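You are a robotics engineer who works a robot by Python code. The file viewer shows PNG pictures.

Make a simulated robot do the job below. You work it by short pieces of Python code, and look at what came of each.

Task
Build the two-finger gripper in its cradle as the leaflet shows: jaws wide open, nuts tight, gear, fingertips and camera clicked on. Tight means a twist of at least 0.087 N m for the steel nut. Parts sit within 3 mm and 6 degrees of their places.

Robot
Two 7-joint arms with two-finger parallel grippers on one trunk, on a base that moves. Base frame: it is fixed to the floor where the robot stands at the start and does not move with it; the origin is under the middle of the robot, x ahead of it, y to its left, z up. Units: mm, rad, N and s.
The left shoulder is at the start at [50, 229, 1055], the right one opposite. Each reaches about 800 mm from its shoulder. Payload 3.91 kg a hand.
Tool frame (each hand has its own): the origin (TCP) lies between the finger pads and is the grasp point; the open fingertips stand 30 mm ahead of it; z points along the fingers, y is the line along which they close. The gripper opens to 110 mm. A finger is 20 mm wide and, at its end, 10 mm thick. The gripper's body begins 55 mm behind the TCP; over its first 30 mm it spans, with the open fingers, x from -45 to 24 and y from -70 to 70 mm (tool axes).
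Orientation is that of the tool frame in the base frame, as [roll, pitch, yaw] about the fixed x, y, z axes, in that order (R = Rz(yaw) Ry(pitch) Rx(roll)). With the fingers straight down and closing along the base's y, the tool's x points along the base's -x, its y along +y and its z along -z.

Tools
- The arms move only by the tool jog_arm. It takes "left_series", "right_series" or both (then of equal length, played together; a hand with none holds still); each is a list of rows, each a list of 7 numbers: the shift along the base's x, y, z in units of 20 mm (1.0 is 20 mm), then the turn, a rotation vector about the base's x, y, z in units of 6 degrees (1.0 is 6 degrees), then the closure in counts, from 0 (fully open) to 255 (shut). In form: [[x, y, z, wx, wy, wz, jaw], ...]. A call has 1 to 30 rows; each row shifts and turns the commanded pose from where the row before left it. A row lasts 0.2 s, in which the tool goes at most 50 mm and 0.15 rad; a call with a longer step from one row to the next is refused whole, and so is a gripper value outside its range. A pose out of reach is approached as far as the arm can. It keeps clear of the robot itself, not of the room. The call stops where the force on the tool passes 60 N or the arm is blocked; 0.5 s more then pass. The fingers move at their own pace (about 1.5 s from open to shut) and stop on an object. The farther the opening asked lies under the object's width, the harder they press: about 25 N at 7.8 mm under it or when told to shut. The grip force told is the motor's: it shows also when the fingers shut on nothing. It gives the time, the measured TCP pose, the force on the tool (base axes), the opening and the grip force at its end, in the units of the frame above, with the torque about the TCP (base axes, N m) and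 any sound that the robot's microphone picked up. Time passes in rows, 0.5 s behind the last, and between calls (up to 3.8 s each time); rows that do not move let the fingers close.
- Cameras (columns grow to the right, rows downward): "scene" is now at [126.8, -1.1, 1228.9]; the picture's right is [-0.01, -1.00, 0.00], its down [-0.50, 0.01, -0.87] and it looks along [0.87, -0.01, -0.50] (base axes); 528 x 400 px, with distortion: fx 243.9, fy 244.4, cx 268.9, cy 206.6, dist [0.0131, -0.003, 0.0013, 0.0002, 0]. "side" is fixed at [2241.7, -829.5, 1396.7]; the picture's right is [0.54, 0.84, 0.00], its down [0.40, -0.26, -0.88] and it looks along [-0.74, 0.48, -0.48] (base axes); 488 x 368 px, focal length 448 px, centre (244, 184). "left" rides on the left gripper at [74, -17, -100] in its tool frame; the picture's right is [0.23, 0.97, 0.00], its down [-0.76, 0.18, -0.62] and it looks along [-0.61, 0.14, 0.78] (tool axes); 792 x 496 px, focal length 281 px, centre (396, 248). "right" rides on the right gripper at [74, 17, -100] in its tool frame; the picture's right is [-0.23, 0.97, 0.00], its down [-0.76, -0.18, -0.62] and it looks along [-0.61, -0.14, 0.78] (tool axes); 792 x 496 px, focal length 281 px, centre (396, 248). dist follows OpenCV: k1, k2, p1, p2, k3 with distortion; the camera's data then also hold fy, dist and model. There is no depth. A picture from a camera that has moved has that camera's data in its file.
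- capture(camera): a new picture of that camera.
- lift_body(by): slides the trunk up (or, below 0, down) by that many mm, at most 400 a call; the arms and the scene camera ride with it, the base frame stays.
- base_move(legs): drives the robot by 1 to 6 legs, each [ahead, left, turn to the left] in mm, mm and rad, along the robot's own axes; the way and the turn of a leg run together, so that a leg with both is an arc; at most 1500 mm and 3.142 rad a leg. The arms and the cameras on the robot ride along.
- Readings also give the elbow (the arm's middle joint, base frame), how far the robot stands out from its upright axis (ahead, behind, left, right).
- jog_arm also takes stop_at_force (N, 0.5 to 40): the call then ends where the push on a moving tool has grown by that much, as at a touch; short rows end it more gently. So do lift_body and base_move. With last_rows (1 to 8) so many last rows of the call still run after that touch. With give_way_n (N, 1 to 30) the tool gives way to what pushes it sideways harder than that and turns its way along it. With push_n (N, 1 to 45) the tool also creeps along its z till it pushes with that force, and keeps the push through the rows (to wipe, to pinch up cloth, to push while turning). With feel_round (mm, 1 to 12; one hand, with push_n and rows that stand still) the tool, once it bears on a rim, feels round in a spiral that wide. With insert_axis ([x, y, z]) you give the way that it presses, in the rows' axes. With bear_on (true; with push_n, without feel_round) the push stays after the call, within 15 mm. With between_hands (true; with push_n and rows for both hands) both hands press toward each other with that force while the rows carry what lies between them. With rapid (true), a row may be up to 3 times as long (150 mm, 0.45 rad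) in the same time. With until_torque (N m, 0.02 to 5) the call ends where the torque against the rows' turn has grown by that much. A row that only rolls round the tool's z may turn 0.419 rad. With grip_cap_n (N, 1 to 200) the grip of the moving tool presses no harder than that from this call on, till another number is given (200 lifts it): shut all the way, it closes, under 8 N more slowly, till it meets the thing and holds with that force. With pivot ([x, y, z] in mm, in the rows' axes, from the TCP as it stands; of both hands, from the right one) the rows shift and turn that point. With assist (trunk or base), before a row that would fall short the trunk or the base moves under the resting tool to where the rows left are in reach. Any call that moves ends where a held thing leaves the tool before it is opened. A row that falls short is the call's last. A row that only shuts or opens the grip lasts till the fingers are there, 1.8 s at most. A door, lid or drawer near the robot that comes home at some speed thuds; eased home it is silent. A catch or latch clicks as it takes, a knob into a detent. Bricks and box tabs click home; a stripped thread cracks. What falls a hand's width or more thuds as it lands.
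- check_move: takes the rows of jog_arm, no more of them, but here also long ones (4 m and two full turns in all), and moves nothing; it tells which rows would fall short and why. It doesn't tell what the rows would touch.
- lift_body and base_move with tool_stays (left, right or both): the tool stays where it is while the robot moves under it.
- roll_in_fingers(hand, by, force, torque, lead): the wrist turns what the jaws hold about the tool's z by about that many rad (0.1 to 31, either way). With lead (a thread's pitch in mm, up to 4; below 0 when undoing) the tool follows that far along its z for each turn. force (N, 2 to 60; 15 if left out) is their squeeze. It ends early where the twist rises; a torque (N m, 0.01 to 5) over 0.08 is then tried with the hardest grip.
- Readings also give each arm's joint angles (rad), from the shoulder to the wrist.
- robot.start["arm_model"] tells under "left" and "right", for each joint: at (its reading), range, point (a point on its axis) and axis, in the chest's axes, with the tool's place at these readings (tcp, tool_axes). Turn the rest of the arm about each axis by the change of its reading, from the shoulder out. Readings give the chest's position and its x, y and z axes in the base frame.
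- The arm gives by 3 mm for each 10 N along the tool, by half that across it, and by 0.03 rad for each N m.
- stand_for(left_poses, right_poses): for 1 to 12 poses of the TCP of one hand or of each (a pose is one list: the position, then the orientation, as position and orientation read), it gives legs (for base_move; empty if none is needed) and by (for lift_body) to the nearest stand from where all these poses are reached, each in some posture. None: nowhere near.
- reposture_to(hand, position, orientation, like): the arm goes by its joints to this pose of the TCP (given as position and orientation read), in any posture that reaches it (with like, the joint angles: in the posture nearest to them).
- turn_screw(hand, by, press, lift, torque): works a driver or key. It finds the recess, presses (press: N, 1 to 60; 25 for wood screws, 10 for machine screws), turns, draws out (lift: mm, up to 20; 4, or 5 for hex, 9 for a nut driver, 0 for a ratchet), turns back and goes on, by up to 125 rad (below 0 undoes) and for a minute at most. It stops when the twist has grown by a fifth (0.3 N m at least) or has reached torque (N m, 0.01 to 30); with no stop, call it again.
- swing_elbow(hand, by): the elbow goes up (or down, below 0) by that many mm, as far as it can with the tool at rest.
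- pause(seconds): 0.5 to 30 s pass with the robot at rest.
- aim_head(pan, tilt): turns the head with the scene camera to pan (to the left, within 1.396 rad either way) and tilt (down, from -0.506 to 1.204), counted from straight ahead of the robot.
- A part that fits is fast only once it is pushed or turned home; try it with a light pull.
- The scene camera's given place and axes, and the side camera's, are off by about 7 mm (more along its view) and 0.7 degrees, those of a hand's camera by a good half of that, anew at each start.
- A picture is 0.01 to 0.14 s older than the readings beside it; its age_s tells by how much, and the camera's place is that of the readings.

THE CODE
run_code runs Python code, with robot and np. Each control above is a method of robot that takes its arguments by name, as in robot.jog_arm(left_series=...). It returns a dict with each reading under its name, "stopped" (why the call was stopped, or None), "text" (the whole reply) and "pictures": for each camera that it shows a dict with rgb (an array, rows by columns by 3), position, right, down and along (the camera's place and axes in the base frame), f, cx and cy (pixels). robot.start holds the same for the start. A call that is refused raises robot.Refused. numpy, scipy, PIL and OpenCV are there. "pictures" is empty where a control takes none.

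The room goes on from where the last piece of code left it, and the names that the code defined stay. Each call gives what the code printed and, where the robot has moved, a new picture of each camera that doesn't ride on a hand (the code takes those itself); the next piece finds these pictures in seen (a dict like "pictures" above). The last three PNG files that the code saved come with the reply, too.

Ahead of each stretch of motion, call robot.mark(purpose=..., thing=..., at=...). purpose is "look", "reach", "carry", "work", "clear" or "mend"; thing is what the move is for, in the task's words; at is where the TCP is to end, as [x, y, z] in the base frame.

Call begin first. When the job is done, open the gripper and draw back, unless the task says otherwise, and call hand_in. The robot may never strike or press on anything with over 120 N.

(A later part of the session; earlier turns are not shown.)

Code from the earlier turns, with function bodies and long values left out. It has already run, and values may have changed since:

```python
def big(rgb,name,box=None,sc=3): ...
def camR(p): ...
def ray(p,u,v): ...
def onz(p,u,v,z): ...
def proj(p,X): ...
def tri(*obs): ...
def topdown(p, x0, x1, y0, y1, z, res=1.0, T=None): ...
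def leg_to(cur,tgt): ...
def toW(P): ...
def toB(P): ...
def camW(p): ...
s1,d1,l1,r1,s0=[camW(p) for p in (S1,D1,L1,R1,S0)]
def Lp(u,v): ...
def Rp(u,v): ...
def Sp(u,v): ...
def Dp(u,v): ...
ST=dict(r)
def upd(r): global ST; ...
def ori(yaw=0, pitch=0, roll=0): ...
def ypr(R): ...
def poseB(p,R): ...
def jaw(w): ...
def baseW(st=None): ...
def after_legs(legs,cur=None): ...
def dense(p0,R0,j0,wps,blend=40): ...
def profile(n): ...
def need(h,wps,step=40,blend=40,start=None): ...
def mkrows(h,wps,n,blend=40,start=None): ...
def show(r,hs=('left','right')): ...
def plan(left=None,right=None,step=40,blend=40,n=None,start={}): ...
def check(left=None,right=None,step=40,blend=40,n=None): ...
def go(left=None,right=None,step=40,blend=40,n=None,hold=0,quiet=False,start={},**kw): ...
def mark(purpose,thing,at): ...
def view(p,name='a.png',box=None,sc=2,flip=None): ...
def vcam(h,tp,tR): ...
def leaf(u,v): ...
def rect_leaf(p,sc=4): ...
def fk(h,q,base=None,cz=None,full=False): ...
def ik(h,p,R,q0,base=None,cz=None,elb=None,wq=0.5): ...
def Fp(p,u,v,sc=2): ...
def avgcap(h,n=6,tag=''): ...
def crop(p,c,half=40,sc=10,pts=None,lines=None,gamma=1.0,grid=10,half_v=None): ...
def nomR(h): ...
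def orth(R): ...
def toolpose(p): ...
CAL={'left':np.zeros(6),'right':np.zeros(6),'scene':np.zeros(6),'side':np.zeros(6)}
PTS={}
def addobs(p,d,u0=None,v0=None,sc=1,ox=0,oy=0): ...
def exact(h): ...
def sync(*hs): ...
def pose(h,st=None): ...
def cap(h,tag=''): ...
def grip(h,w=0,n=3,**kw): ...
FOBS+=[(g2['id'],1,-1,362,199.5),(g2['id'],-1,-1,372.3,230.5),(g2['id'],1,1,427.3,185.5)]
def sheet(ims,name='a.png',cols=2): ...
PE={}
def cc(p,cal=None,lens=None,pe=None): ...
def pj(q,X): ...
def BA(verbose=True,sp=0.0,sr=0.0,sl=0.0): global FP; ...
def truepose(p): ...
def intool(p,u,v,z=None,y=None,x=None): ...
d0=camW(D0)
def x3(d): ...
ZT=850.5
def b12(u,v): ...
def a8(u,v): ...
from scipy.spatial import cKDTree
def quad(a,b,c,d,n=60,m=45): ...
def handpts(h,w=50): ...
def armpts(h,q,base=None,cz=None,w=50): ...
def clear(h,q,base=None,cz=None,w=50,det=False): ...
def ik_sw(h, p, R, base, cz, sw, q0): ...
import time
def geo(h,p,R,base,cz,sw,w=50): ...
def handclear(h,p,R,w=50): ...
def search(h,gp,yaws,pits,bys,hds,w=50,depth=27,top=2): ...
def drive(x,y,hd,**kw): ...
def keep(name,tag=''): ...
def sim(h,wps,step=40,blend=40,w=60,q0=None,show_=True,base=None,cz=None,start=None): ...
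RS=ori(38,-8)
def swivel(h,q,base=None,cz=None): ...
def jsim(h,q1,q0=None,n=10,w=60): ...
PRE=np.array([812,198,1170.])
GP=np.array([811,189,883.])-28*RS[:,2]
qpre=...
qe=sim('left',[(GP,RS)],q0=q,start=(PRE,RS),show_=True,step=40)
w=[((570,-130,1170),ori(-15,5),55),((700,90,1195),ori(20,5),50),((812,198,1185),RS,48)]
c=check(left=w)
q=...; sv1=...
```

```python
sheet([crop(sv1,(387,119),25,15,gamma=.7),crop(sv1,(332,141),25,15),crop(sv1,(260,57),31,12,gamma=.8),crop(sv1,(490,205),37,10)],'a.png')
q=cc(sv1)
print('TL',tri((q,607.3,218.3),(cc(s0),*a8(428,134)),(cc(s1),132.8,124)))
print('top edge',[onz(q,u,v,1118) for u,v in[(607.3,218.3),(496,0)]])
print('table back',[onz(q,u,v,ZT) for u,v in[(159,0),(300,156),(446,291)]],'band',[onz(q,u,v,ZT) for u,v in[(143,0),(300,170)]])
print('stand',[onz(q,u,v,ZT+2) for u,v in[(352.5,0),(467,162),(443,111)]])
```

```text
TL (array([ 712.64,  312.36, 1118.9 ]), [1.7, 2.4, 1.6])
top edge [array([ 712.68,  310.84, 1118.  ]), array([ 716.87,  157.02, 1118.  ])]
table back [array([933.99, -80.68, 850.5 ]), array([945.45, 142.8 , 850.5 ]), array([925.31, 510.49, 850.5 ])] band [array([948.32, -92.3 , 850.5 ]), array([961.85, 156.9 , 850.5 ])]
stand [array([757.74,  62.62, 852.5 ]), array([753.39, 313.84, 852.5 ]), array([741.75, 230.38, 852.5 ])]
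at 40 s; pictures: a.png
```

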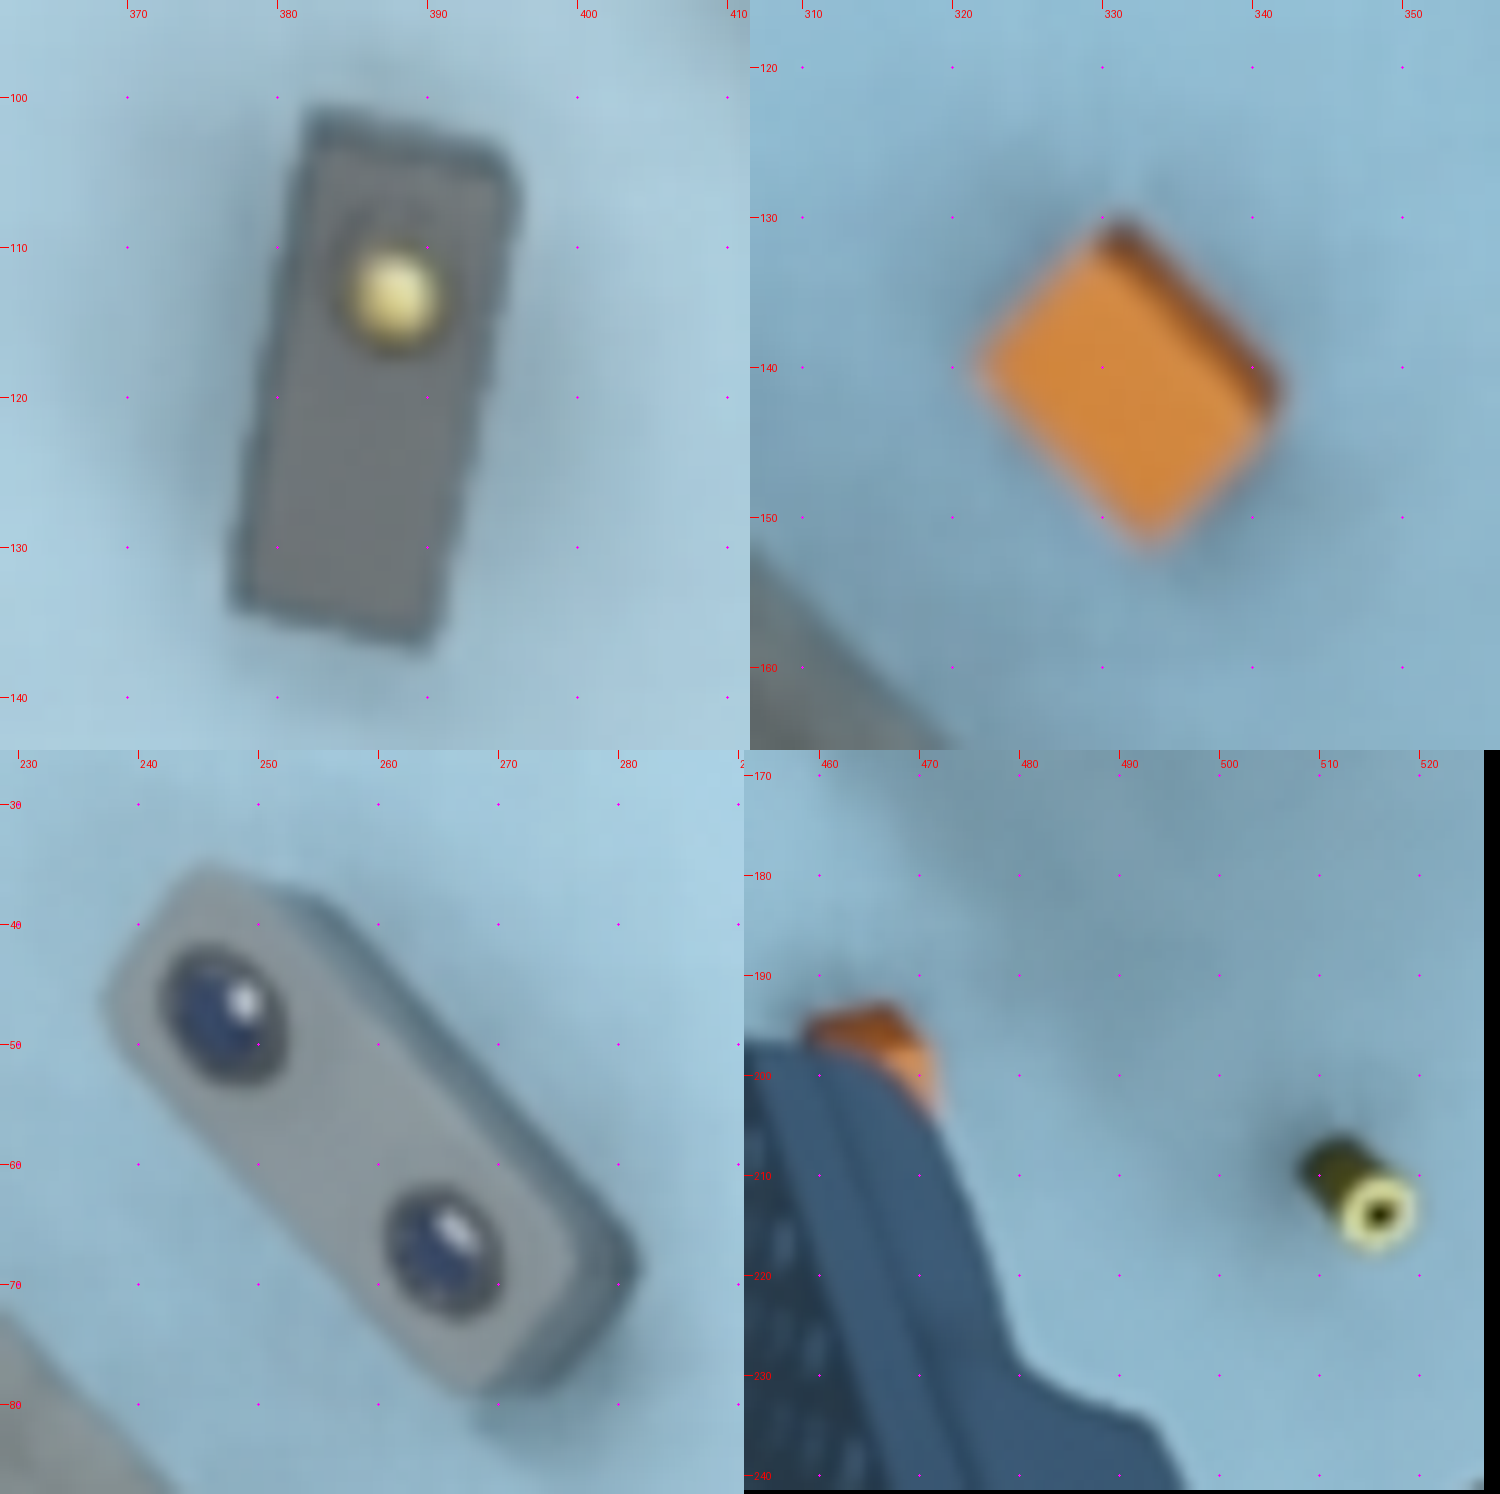

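```python
LEAF=np.vstack([quad((563,310,851),(570,-110,851),(723,-110,1119),(714,313,1119),84,62)]+[quad((575,y,851),(xx,y,851),(xx-45,y,1075),(695,y,1075),30,40) for y,xx in((230,743),(-17,750))]);KT=cKDTree(LEAF)
def rectfit(q,uv,z):
    P=np.array([onz(q,u,v,z) for u,v in uv]);a=(P[1]-P[0]+P[2]-P[3])/2;b=(P[3]-P[0]+P[2]-P[1])/2
    return P.mean(0).round(2),np.linalg.norm(a).round(1),np.linalg.norm(b).round(1),np.degrees(np.arctan2(a[1],a[0])).round(1),np.degrees(np.arctan2(b[1],b[0])).round(1)
q=cc(sv1)
print('servo',rectfit(q,[(381.6,103.2),(396.6,106),(390.3,137.3),(376.5,134.2)],892),onz(q,387.8,113.3,904))
print('or1',rectfit(q,[(329.5,131.3),(342,143.5),(333,153),(321,139.8)],876))
print('cam',rectfit(q,[(246.3,32.3),(278.5,67.3),(267.3,81.5),(235.3,47.5)],880),onz(q,247.2,47.7,880),onz(q,265.6,67.5,880))
print('sp4',onz(q,516,213.8,871),tri((q,516,213.8),(cc(s1),118.4,211.5)))
mark('reach','servo',(814,191,911))
r=upd(robot.swing_elbow(hand='left',by=118));show(r,['left']);sync('left');print(swivel('left',ST['left_joint angles']))
```

```text
servo (array([809.08, 184.81, 892.  ]), np.float64(19.1), np.float64(38.2), np.float64(129.7), np.float64(38.4)) [801.18 178.59 904.  ]
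or1 (array([887.48, 158.35, 876.  ]), np.float64(22.8), np.float64(18.1), np.float64(92.1), np.float64(1.9))
cam (array([884.67,  34.19, 880.  ]), np.float64(45.2), np.float64(22.4), np.float64(91.3), np.float64(1.6)) [885.61  20.74 880.  ] [885.09  46.67 880.  ]
sp4 [736.55 432.26 871.  ] (array([736.17, 434.15, 869.54]), [0.8, 0.8])
left pos [ 812.9  197.8 1185.5] ypr [37.85 -7.91 -0.03] F [-0.6  0.  -0.2] T [ 0.01 -0.03 -0.01] w 48.3 gf 0.0 elb [ 543.  258. 1443.] q [0.534, 2.285, -1.463, 1.11, -0.538, 1.381, -2.313]
t 42.2 stopped None base [ 74.38 165.76  -1.47] chest z 1279.5 {}
35.80166816462884
at 42 s; pictures: scene, side
```

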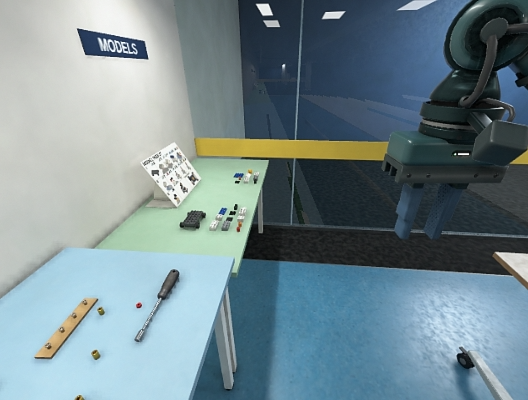

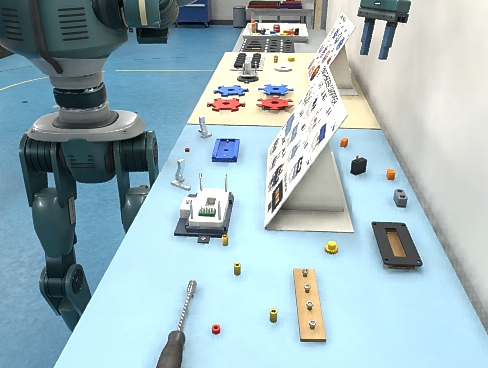

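```python
RS=ori(38.4,-8)
GP=np.array([809.1,184.8,880.])-28*RS[:,2]
w=[((816,192,1060),RS,44),(GP+[0,0,75],RS,40)]
c=check(left=w)
if 'every row' in c['text']:
    r=go(left=w);q=np.array(ST['left_joint angles']);print(swivel('left',q),clear('left',q,None,None,40,True))
    sv2=avgcap('left',3,'servo2');view(sv2,'a.png',sc=1.5);sheet([crop(sv2,(395,150),45,12,half_v=55,gamma=.7)],'b.png')
    qe=sim('left',[(GP,RS)],step=25);print(swivel('left',qe))
```

```text
8 rows: every row is in reach
left pos [813.3 186.9 982.1] ypr [38.42 -8.25 -0.03] F [-0.1 -0.6 -0.5] T [-0.03  0.02  0.02] w 40.1 gf 0.0 elb [ 593.  240. 1343.] q [0.761, 1.95, -1.88, 1.084, -0.489, 0.991, -2.354]
t 44.2 stopped None base [ 74.38 165.76  -1.47] chest z 1279.5 {"left joints allow a turn about the tool's z of": [0.698, -5.934]}
27.49520092624447 {'hand': np.float64(31.0), 'arm': np.float64(72.0), 'wall': np.float64(27.0)}
0 [813. 187. 969.] [ 0.78  1.92 -1.92  1.07 -0.47  0.97 -2.37] 0.0 [31.0, 62.0, 28.0] [ 596.  237. 1338.]
1 [813. 187. 945.] [ 0.82  1.86 -2.01  1.03 -0.41  0.93 -2.4 ] 0.0 [39.0, 45.0, 29.0] [ 602.  228. 1323.]
2 [812. 187. 920.] [ 0.86  1.79 -2.12  0.98 -0.32  0.9  -2.46] 0.0 [33.0, 28.0, 29.0] [ 607.  217. 1306.]
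3 [812. 187. 908.] [ 0.87  1.76 -2.19  0.95 -0.26  0.88 -2.49] 0.0 [31.0, 20.0, 29.0] [ 609.  210. 1297.]
15.840092704720048
at 44 s; pictures: scene, side, a.png, b.png
```

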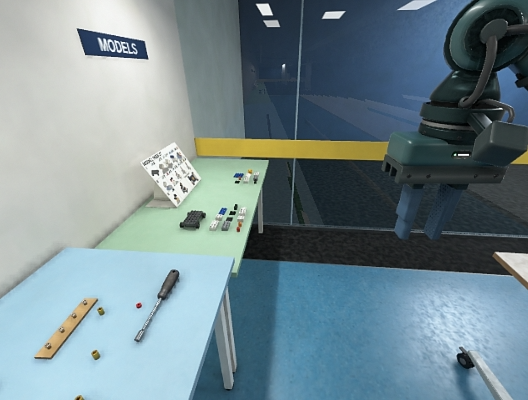

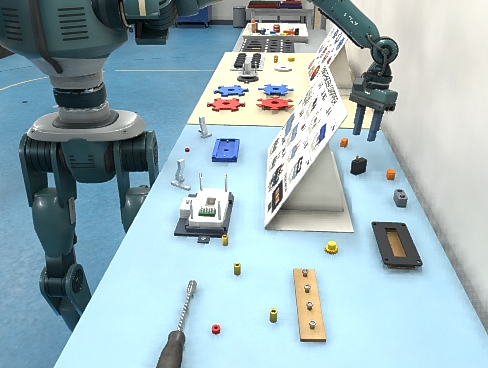

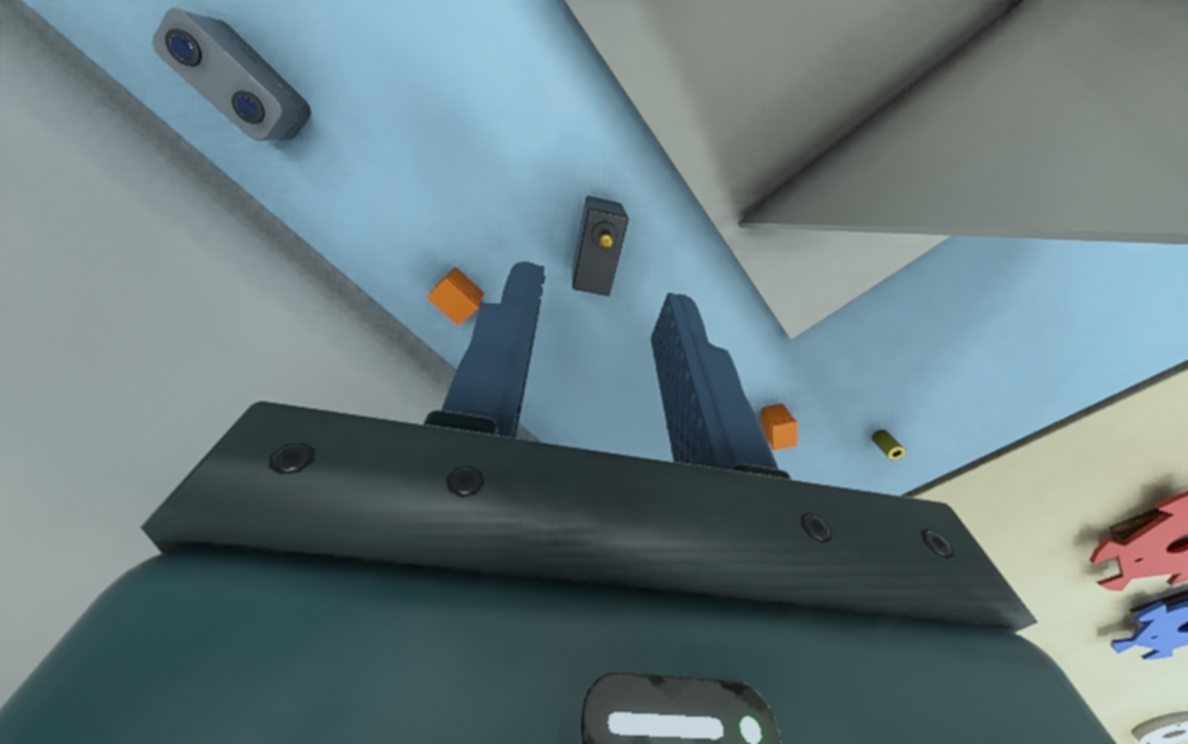

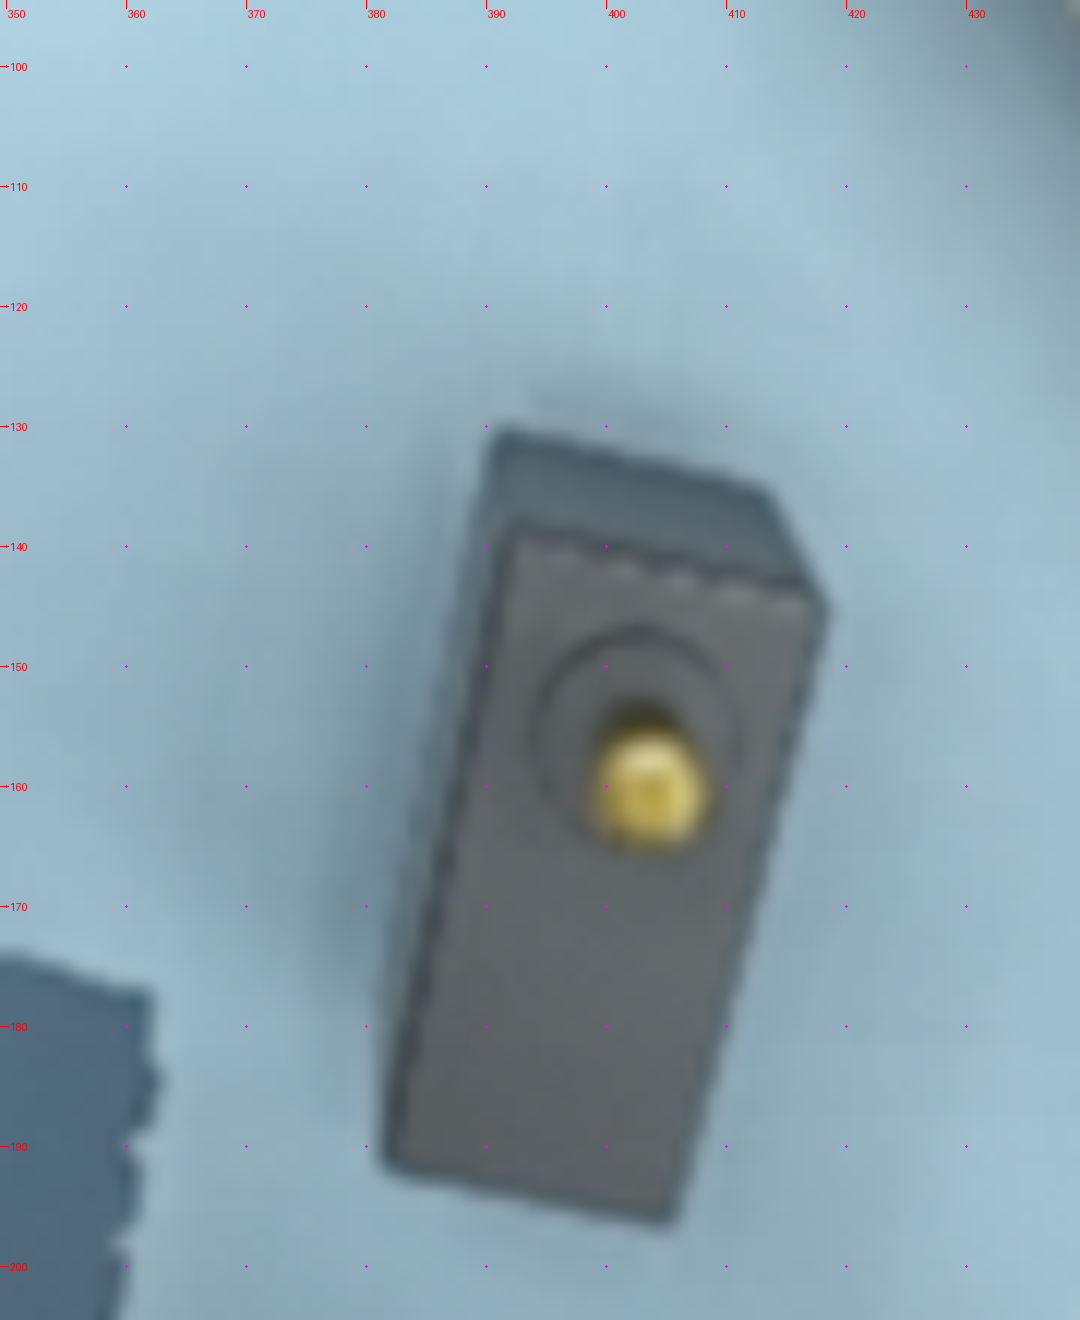

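```python
addobs(sv1,dict(sva=(381.6,103.2),svb=(396.6,106),svc=(390.3,137.3),svd=(376.5,134.2),svs=(387.8,113.3),cl1=(247.2,47.7),cl2=(265.6,67.5),sp4=(516,213.8),o1a=(329.5,131.3),o1c=(333,153),o1d=(321,139.8)))
addobs(sv2,dict(sva=(391.6,138.3),svb=(419.2,144),svc=(405.8,197.3),svd=(380.6,192),svs=(403.7,160.3)))
addobs(s1,dict(sp4=(118.4,211.5)));addobs(d0,dict(svs=b12(390,370),cl1=b12(930,855),cl2=b12(897,790)))
sheet([crop(sv2,(304,197),25,15),crop(sv2,(519,284),25,15),crop(sv2,(155,50),58,6),crop(sv2,(592,296),20,15)],'a.png')
q=cc(sv2);print('edge',[onz(q,u/1.5,v/1.5,ZT) for u,v in[(26,0),(455,370)]],'band',[onz(q,u/1.5,v/1.5,ZT) for u,v in[(0,17),(437,385)]])
sheet([crop(sv2,(452,215),25,12,gamma=.6),crop(sv2,(150,125),50,6),crop(sv1,(230,85),50,6)],'b.png')
```

```text
edge [array([932.57, -39.74, 850.5 ]), array([932.87, 195.01, 850.5 ])] band [array([947.26, -44.39, 850.5 ]), array([950.7 , 195.19, 850.5 ])]
at 44 s; pictures: a.png, b.png
```

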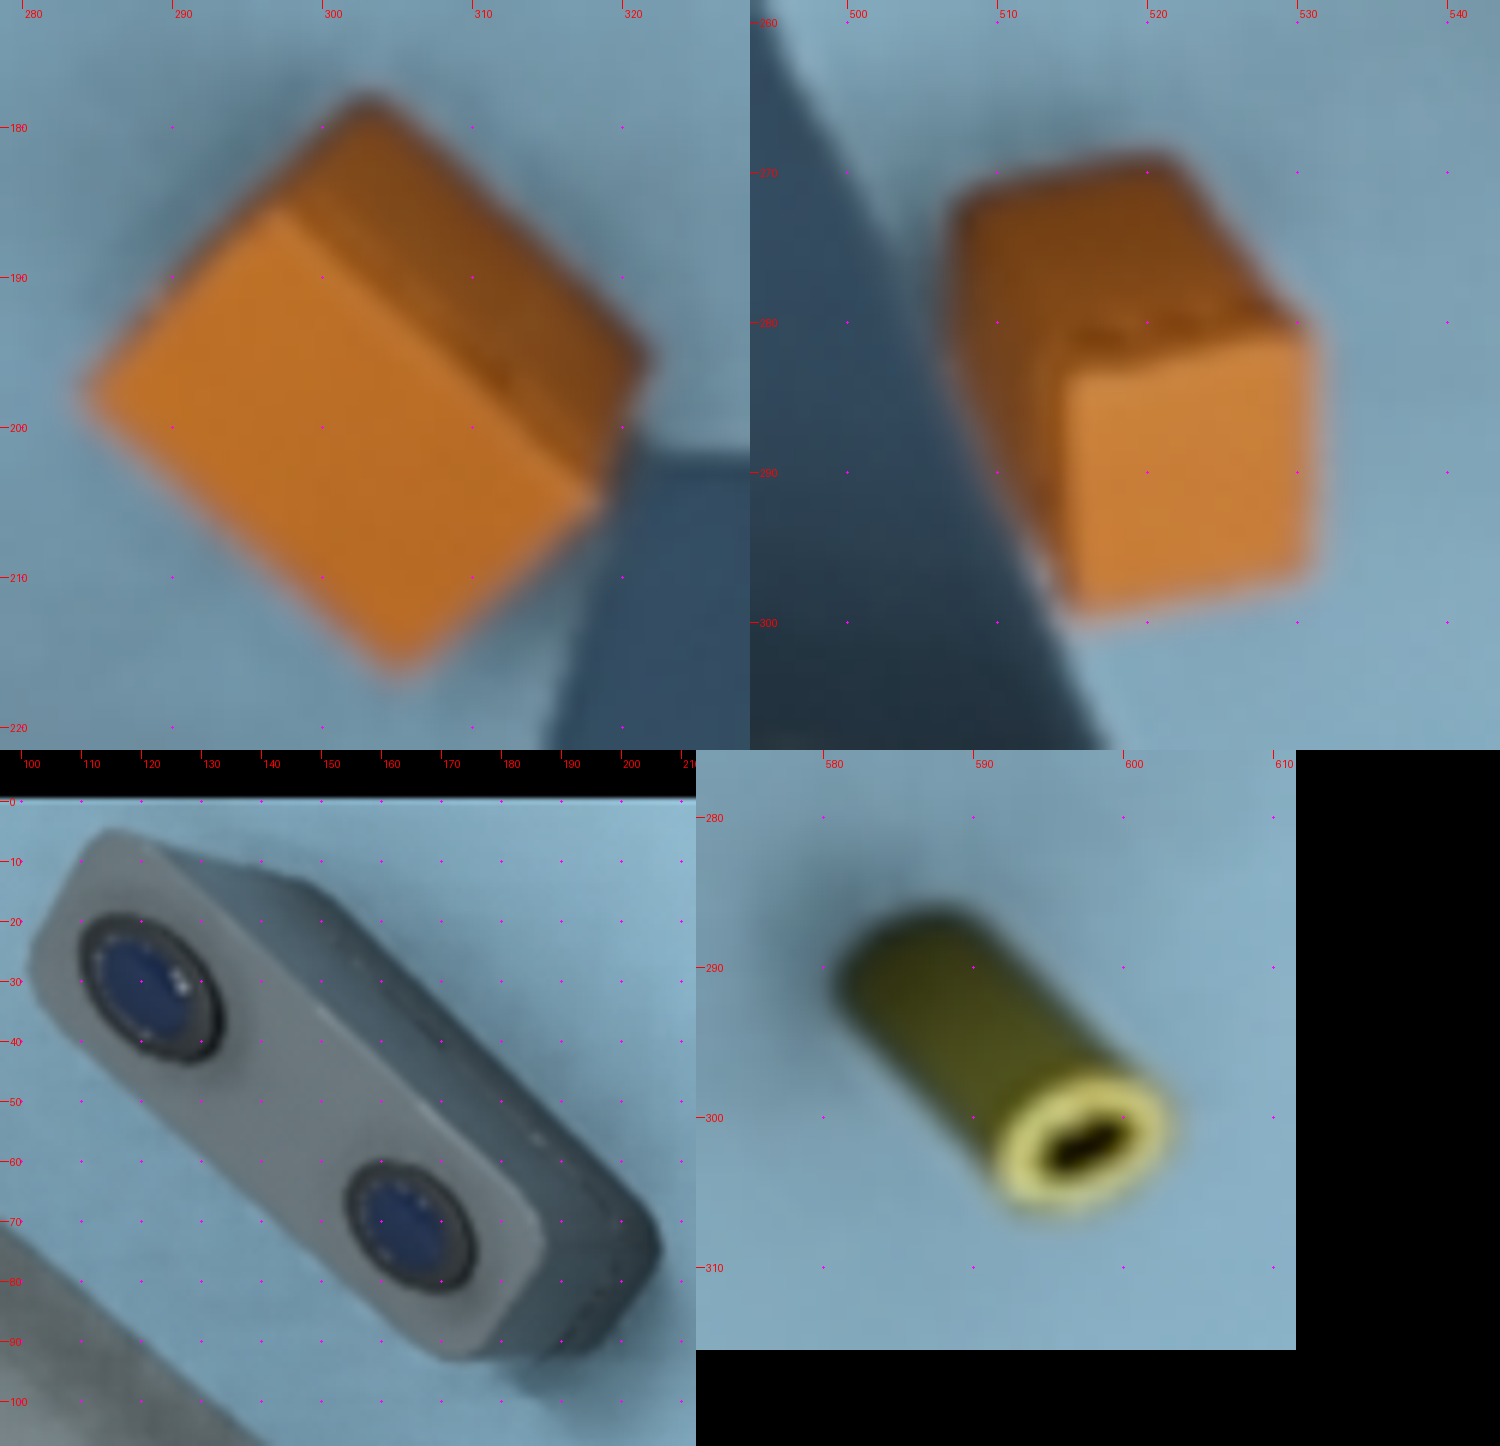

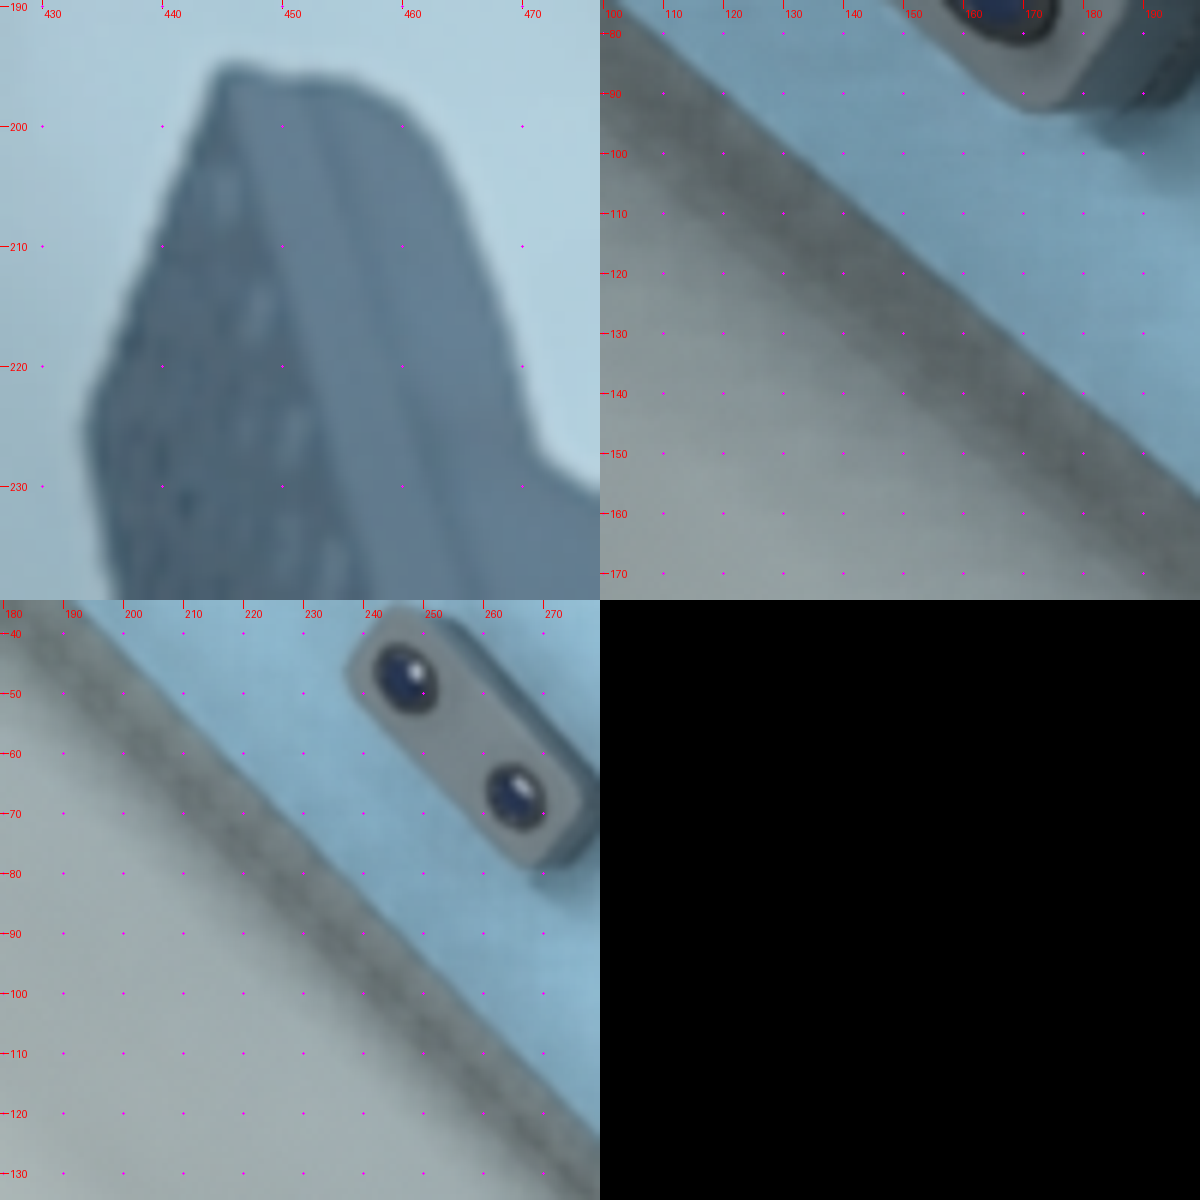

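```python
addobs(sv2,dict(cl1=(121,31.2),cl2=(164.5,70.8),sp4=(597.5,302),o1a=(297,184.8),o1c=(305.3,217.3),o1d=(283,197.7)))
FOBS+=[(sv2['id'],1,1,444.8,194.5),(sv2['id'],-1,1,433,224),(sv2['id'],1,-1,362.3,176.8)]
t0=time.time();BA(True,sp=.7,sr=.15);print(time.time()-t0)
for n in 'sva svb svc svd svs cl1 cl2 sp4 o1a o1c o1d'.split(): print(n,PTS[n])
q=cc(sv2)
for z in(886,888,890): print(rectfit(q,[(391.6,138.3),(419.2,144),(405.8,197.3),(380.6,192)],z))
print('bottom',onz(q,390.5,129.7,ZT),onz(q,413.7,135,ZT))
for z in(874,877): print('or1',rectfit(q,[(297,184.8),(319.5,204.7),(305.3,217.3),(283,197.7)],z),'or2',rectfit(q,[(514.3,283),(531.5,280.3),(531.3,297.3),(515.2,300.3)],z))
print(onz(q,303,177,ZT),onz(q,322.7,195.5,ZT),onz(q,506.7,271.3,ZT),onz(q,522,268,ZT))
```

```text
pic 0 left first n 18 rms 0.24 worst earLf 0.7 [ 0.11 -0.13  0.03 -0.09 -0.06  0.11]
 pic 3 right start2 n 26 rms 0.21 worst Tnr 0.5 [ 0.22 -0.4  -0.94 -0.07 -0.02 -0.11]
 fing 3 [ 0.1  0.   0.3  0.5  0.1  0.1  0.1 -0.4]
 fing 4 [-0.2 -0.7  0.2 -0.3 -0.  -0.2 -0.6  0.4]
 pic 5 right green1 n 10 rms 0.21 worst gb1 0.4 [-0.02 -0.39  0.03 -0.05  0.02  0.03]
 fing 5 [-0.2 -0.  -0.1  0.1 -0.1 -0. ]
 pic 6 right green2 n 5 rms 0.14 worst gb1 0.3 [ 0.07  0.09  0.57  0.04 -0.01 -0.03]
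 fing 6 [-0.1  0.2  0.  -1.  -0.2  0.2]
 pic 8 right green4 n 19 rms 0.17 worst Gnr 0.8 [-0.43  0.64 -0.37  0.09  0.09 -0.04]
 pic 9 right green5 n 5 rms 0.16 worst Gnr 0.2 [ 0.04  0.3   0.61  0.04 -0.05  0.01]
 pic 11 side side0 n 21 rms 0.27 worst Sfl 0.8 
 pic 13 scene scene1 n 19 rms 0.31 worst Gfl 1.0 
 pic 17 left servo1 n 11 rms 0.09 worst sva 0.2 [-0.29  0.37  0.16  0.09  0.05  0.06]
 pic 18 left servo2 n 11 rms 0.05 worst sva 0.1 [ 0.35 -0.38 -0.15 -0.04 -0.01 -0.03]
 fing 18 [-0.  -0.   0.5  0.4  0.1  0.4]
left [-2.03  0.66  2.39 -0.53 -0.1   0.32] +- [0.45 0.5  0.55 0.19 0.16 0.1 ] [-0.  0.]
right [-0.9  -1.04  2.73  0.15 -0.1   0.03] +- [0.33 0.42 0.55 0.16 0.12 0.09] [ 0. -0.]
FP [9.49 1.24] cost 68.57873522996115
5.144260883331299
sva [800.13 167.4  880.42]
svb [787.14 181.94 884.55]
svc [817.84 205.84 887.69]
svd [830.09 190.92 886.31]
svs [800.45 179.65 903.23]
cl1 [886.34  20.89 876.1 ]
cl2 [885.6   46.92 876.15]
sp4 [735.46 434.19 870.63]
o1a [878.71 148.15 875.7 ]
o1c [897.78 171.74 869.62]
o1d [896.71 148.31 872.83]
(array([808.73, 186.42, 886.  ]), np.float64(19.6), np.float64(39.4), np.float64(128.9), np.float64(38.5))
(array([808.45, 185.93, 888.  ]), np.float64(19.4), np.float64(39.1), np.float64(128.9), np.float64(38.5))
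(array([808.18, 185.45, 890.  ]), np.float64(19.2), np.float64(38.7), np.float64(128.9), np.float64(38.5))
bottom [799.38 166.23 850.5 ] [787.47 181.02 850.5 ]
or1 (array([887.32, 159.57, 874.  ]), np.float64(22.7), np.float64(16.9), np.float64(92.3), np.float64(0.4)) or2 (array([789.76, 363.55, 874.  ]), np.float64(16.5), np.float64(22.9), np.float64(152.4), np.float64(65.3))
or1 (array([885.84, 159.26, 877.  ]), np.float64(22.3), np.float64(16.7), np.float64(92.3), np.float64(0.4)) or2 (array([789.63, 360.4 , 877.  ]), np.float64(16.3), np.float64(22.6), np.float64(152.4), np.float64(65.3))
[881.1  148.13 850.5 ] [880.34 170.22 850.5 ] [792.6  352.39 850.5 ] [778.03 359.13 850.5 ]
at 44 s; pictures: none, as the robot has not moved
```

```python
RS=ori(38.7,-8)
GP=np.array([808.7,186.3,876.5])-30*RS[:,2];off=toolpose(sv2)[0]-truepose(sv2)[0];print(GP,off)
r=go(left=[(GP+off+[0,0,25],RS,34),(GP+off,RS,31)],step=18)
q=np.array(ST['left_joint angles']);print(swivel('left',q),clear('left',q,None,None,30,True))
sv3=avgcap('left',3,'servo3');print(pose('left')[0])
if not r['stopped']:
    r=grip('left',0,1,grip_cap_n=25)
    sv4=avgcap('left',3,'servo4');print(pose('left')[0])
    sheet([crop(sv3,(395,205),50,7,half_v=65,gamma=.6),crop(sv4,(395,205),50,7,half_v=65,gamma=.6)],'a.png')
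```

```text
[811.96 188.91 906.21] [-0.35  0.38  0.15]
left pos [810.4 188.5 908.6] ypr [39.05 -7.68  0.15] F [ 0.4 -1.2 -0.4] T [ 0.02 -0.01 -0.02] w 31.2 gf 0.0 elb [ 607.  209. 1299.] q [0.88, 1.77, -2.185, 0.97, -0.279, 0.876, -2.471]
t 46.1 stopped None base [ 74.38 165.76  -1.47] chest z 1279.4 {"left joints allow a turn about the tool's z of": [0.698, -5.585]}
16.598258948049324 {'hand': np.float64(30.0), 'arm': np.float64(21.0), 'wall': np.float64(30.0)}
[810.89 189.1  908.72]
left pos [810.4 188.4 908.5] ypr [39.05 -7.68  0.09] F [-0.4 -0.1  0.8] T [ 0.02 -0.02 -0.01] w 19.3 gf 25.2 elb [ 607.  209. 1299.] q [0.88, 1.77, -2.185, 0.97, -0.279, 0.876, -2.471]
t 46.6 stopped None base [ 74.38 165.76  -1.47] chest z 1279.5 {'left_mean force': [-0.25, -0.17, 0.08], 'right_mean force': [0.61, -0.15, 0.33], "left joints allow a turn about the tool's z of": [0.698, -5.585]}
[810.91 189.08 908.61]
at 47 s; pictures: scene, side, a.png
```

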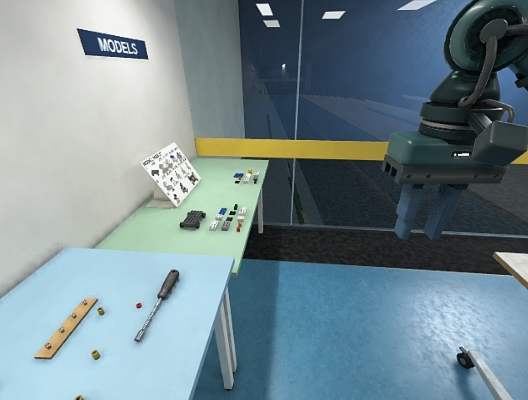

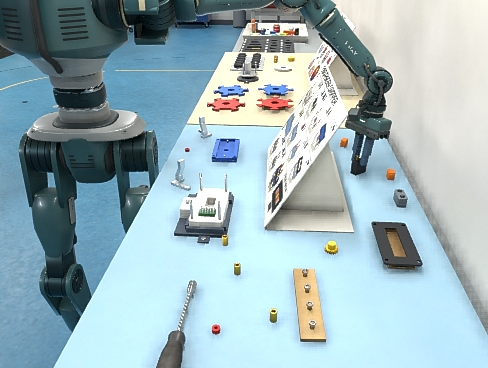

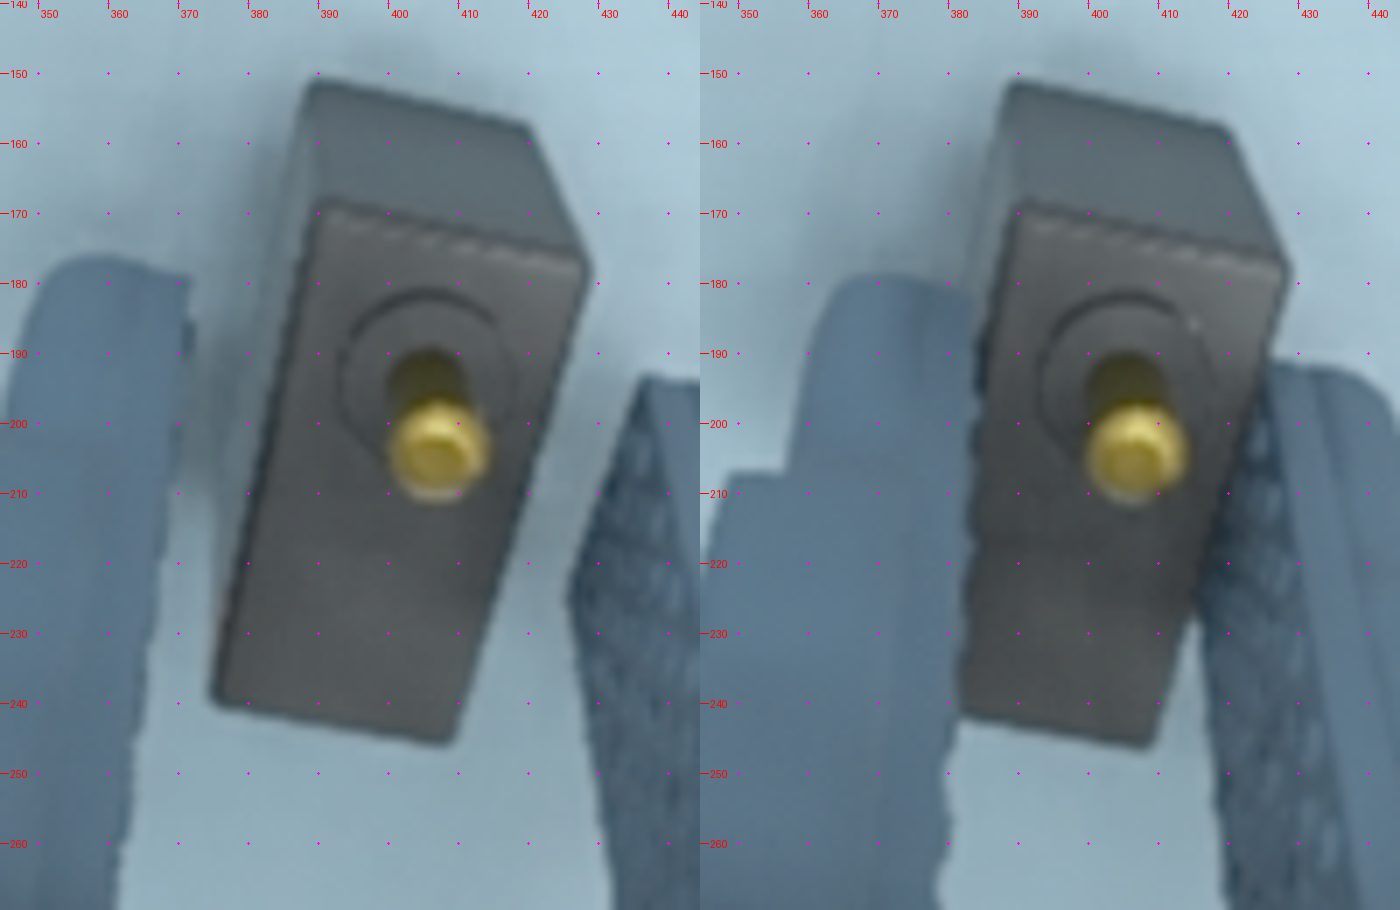

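```python
addobs(sv2,dict(sve=(390.5,129.7),svf=(413.7,135)))
addobs(sv3,dict(sva=(389.3,168),svb=(429.6,176.6),svc=(409.3,246.7),svd=(374,240.5),svs=(406.6,205.7),sve=(388.5,150.2),svf=(420,157.2)))
FOBS+=[(sv3['id'],1,1,436,192.8),(sv3['id'],-1,1,425,224),(sv3['id'],1,-1,371.8,178.8)]
BA(False,sp=.7,sr=.15)
for n in 'sva svb svc svd svs sve svf'.split(): print(n,PTS[n])
print(PE[sv3['id']],CAL['left'])
tp,tR=truepose(sv3);SV=np.mean([PTS[n] for n in('sva','svb','svc','svd')],0);print(SV,tp)
RP=ori(90.63,-7.7)
Sc=np.mean([PTS[n] for n in('Snr','Snl','Sfl','Sfr')],0);print(Sc)
w=[((813,192,1000),None),((815,196,1215),None),((680,120,1225),ori(60,-7.7)),((480,-20,1100),RP),((Sc[0],Sc[1]+3,1030),RP),((Sc[0],Sc[1]+3,975),RP)]
q=sim('left',w,w=20,step=48,blend=60);check(left=w,step=48,blend=60)
```

```text
sva [800.39 167.99 880.67]
svb [787.4  182.65 883.78]
svc [818.26 207.12 885.42]
svd [830.32 191.7  885.9 ]
svs [800.78 180.04 903.88]
sve [800.04 167.4  846.06]
svf [788.03 182.7  844.42]
[-0.17 -0.73 -0.03 -0.   -0.02 -0.05] [-2.03  0.39  2.54 -0.61 -0.08  0.28]
[809.09 187.36 883.94] [810.72 188.36 908.68]
[446.49 -56.16 882.29]
0 [811. 189. 920.] [ 0.86  1.8  -2.12  1.   -0.33  0.89 -2.45] 0.0 [32.0, 27.0, 30.0] [ 606.  219. 1308.]
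1 [812. 190. 943.] [ 0.81  1.87 -2.02  1.04 -0.4   0.91 -2.4 ] 0.0 [37.0, 43.0, 30.0] [ 601.  229. 1324.]
2 [812. 191. 978.] [ 0.75  1.95 -1.89  1.1  -0.47  0.96 -2.36] 0.0 [29.0, 68.0, 29.0] [ 594.  240. 1346.]
3 [ 813.  192. 1024.] [ 0.68  2.04 -1.76  1.14 -0.52  1.04 -2.32] 0.0 [30.0, 102.0, 28.0] [ 582.  249. 1373.]
4 [ 814.  193. 1070.] [ 0.63  2.13 -1.66  1.17 -0.54  1.12 -2.3 ] 0.0 [42.0, 136.0, 28.0] [ 571.  254. 1397.]
5 [ 814.  194. 1116.] [ 0.58  2.2  -1.57  1.16 -0.54  1.22 -2.3 ] 0.0 [69.0, 173.0, 28.0] [ 559.  257. 1418.]
6 [ 814.  195. 1162.] [ 0.54  2.26 -1.5   1.13 -0.53  1.32 -2.3 ] 0.0 [76.0, 213.0, 27.0] [ 549.  256. 1435.]
7 [ 805.  190. 1197.] [ 0.5   2.33 -1.44  1.16 -0.51  1.37 -2.25] 0.0 [81.0, 241.0, 36.0] [ 536.  256. 1455.]
8 [ 779.  176. 1216.] [ 0.46  2.43 -1.4   1.31 -0.48  1.33 -2.14] 0.0 [76.0, 250.0, 60.0] [ 514.  258. 1480.]
9 [ 741.  154. 1220.] [ 0.42  2.55 -1.37  1.52 -0.44  1.23 -1.98] 0.0 [66.0, 247.0, 98.0] [ 485.  256. 1506.]
10 [ 702.  132. 1221.] [ 0.78  2.56 -1.22  1.72 -0.81  1.35 -1.5 ] 0.0 [66.0, 244.0, 137.0] [ 476.  327. 1461.]
11 [ 665.  109. 1212.] [ 0.92  2.56 -1.16  1.89 -0.93  1.36 -1.2 ] 0.0 [69.0, 238.0, 175.0] [ 473.  350. 1437.]
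12 [ 630.   85. 1194.] [ 0.94  2.56 -1.15  2.06 -0.98  1.29 -0.96] 0.0 [79.0, 229.0, 211.0] [ 473.  354. 1432.]
13 [ 597.   62. 1173.] [ 0.9   2.55 -1.13  2.2  -1.01  1.17 -0.73] 0.0 [98.0, 222.0, 247.0] [ 475.  346. 1440.]
14 [ 563.   38. 1152.] [ 0.83  2.52 -1.1   2.33 -1.07  1.05 -0.48] 0.0 [112.0, 222.0, 284.0] [ 484.  330. 1450.]
15 [ 530.   15. 1131.] [ 0.72  2.46 -1.03  2.43 -1.16  0.93 -0.19] 0.0 [129.0, 228.0, 322.0] [ 500.  305. 1458.]
16 [ 497.   -9. 1109.] [ 0.6   2.35 -0.93  2.5  -1.3   0.87  0.16] 1.7 [149.0, 238.0, 355.0] [ 528.  270. 1456.]
17 [ 471.  -29. 1079.] [ 0.92  2.01 -1.13  2.5  -1.57  1.16  0.46] 8.5 [155.0, 216.0, 298.0] [ 585.  256. 1356.]
18 [ 453.  -47. 1041.] [ 1.13  1.83 -1.42  2.5  -1.8   1.21  0.63] 5.2 [155.0, 164.0, 278.0] [ 605.  223. 1308.]
19 [ 447.  -53. 1009.] [ 1.07  1.76 -1.5   2.49 -1.96  1.15  0.73] 0.0 [148.0, 153.0, 272.0] [ 611.  203. 1299.]
20 [446. -53. 987.] [ 1.03  1.72 -1.56  2.46 -2.04  1.09  0.77] 0.0 [136.0, 147.0, 270.0] [ 613.  193. 1293.]
21 [446. -53. 975.] [ 1.01  1.7  -1.58  2.44 -2.09  1.07  0.79] 0.0 [131.0, 144.0, 269.0] [ 614.  188. 1289.]
22 rows: left hand would fall short: row 18, 19 (row 18: joint 4 at its end (1 is at the shoulder); short by 45.0 mm and 0.052 rad; another posture of the arm reaches the last pose; with assist the robot looks for a place from which the rows are in reach)
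at 47 s; pictures: scene, side
```

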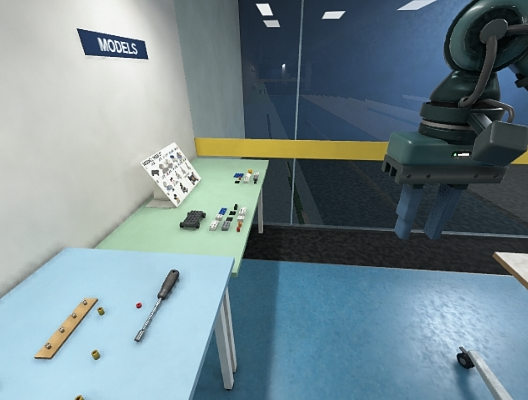

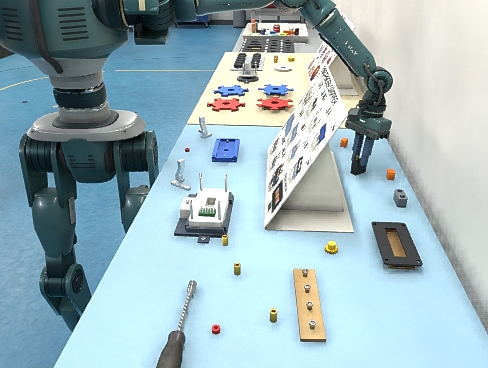

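```python
w=[((813,192,1000),None),((815,196,1215),None),((690,70,1225),ori(55,-7.7)),((560,-50,1090),ori(80,-7.7)),((Sc[0]+5,Sc[1]+3,1015),RP),((Sc[0],Sc[1]+3,968),RP)]
c=check(left=w,step=44,blend=60)
if 'every row' in c['text']:
    mark('carry','servo',(Sc[0],Sc[1]+3,921))
    r=go(left=w,step=44,blend=60)
    sv5=avgcap('left',3,'servo5');print(pose('left')[0],ypr(pose('left')[1]));view(sv5,'a.png',sc=2)
```

```text
24 rows: every row is in reach
left pos [447.7 -54.3 967.7] ypr [90.91 -7.85  0.38] F [ 0.5 -0.5 -0.9] T [ 0.01 -0.    0.04] w 19.2 gf 25.2 elb [ 607.  121. 1368.] q [-0.335, 1.922, -0.428, 2.428, -2.133, 0.738, 1.023]
t 51.9 stopped None base [ 74.38 165.76  -1.47] chest z 1279.5 {"left joints allow a turn about the tool's z of": [5.061, -2.094]}
[446.02 -52.9  966.49] [90.78 -7.81  0.4 ]
at 52 s; pictures: scene, side, a.png
```

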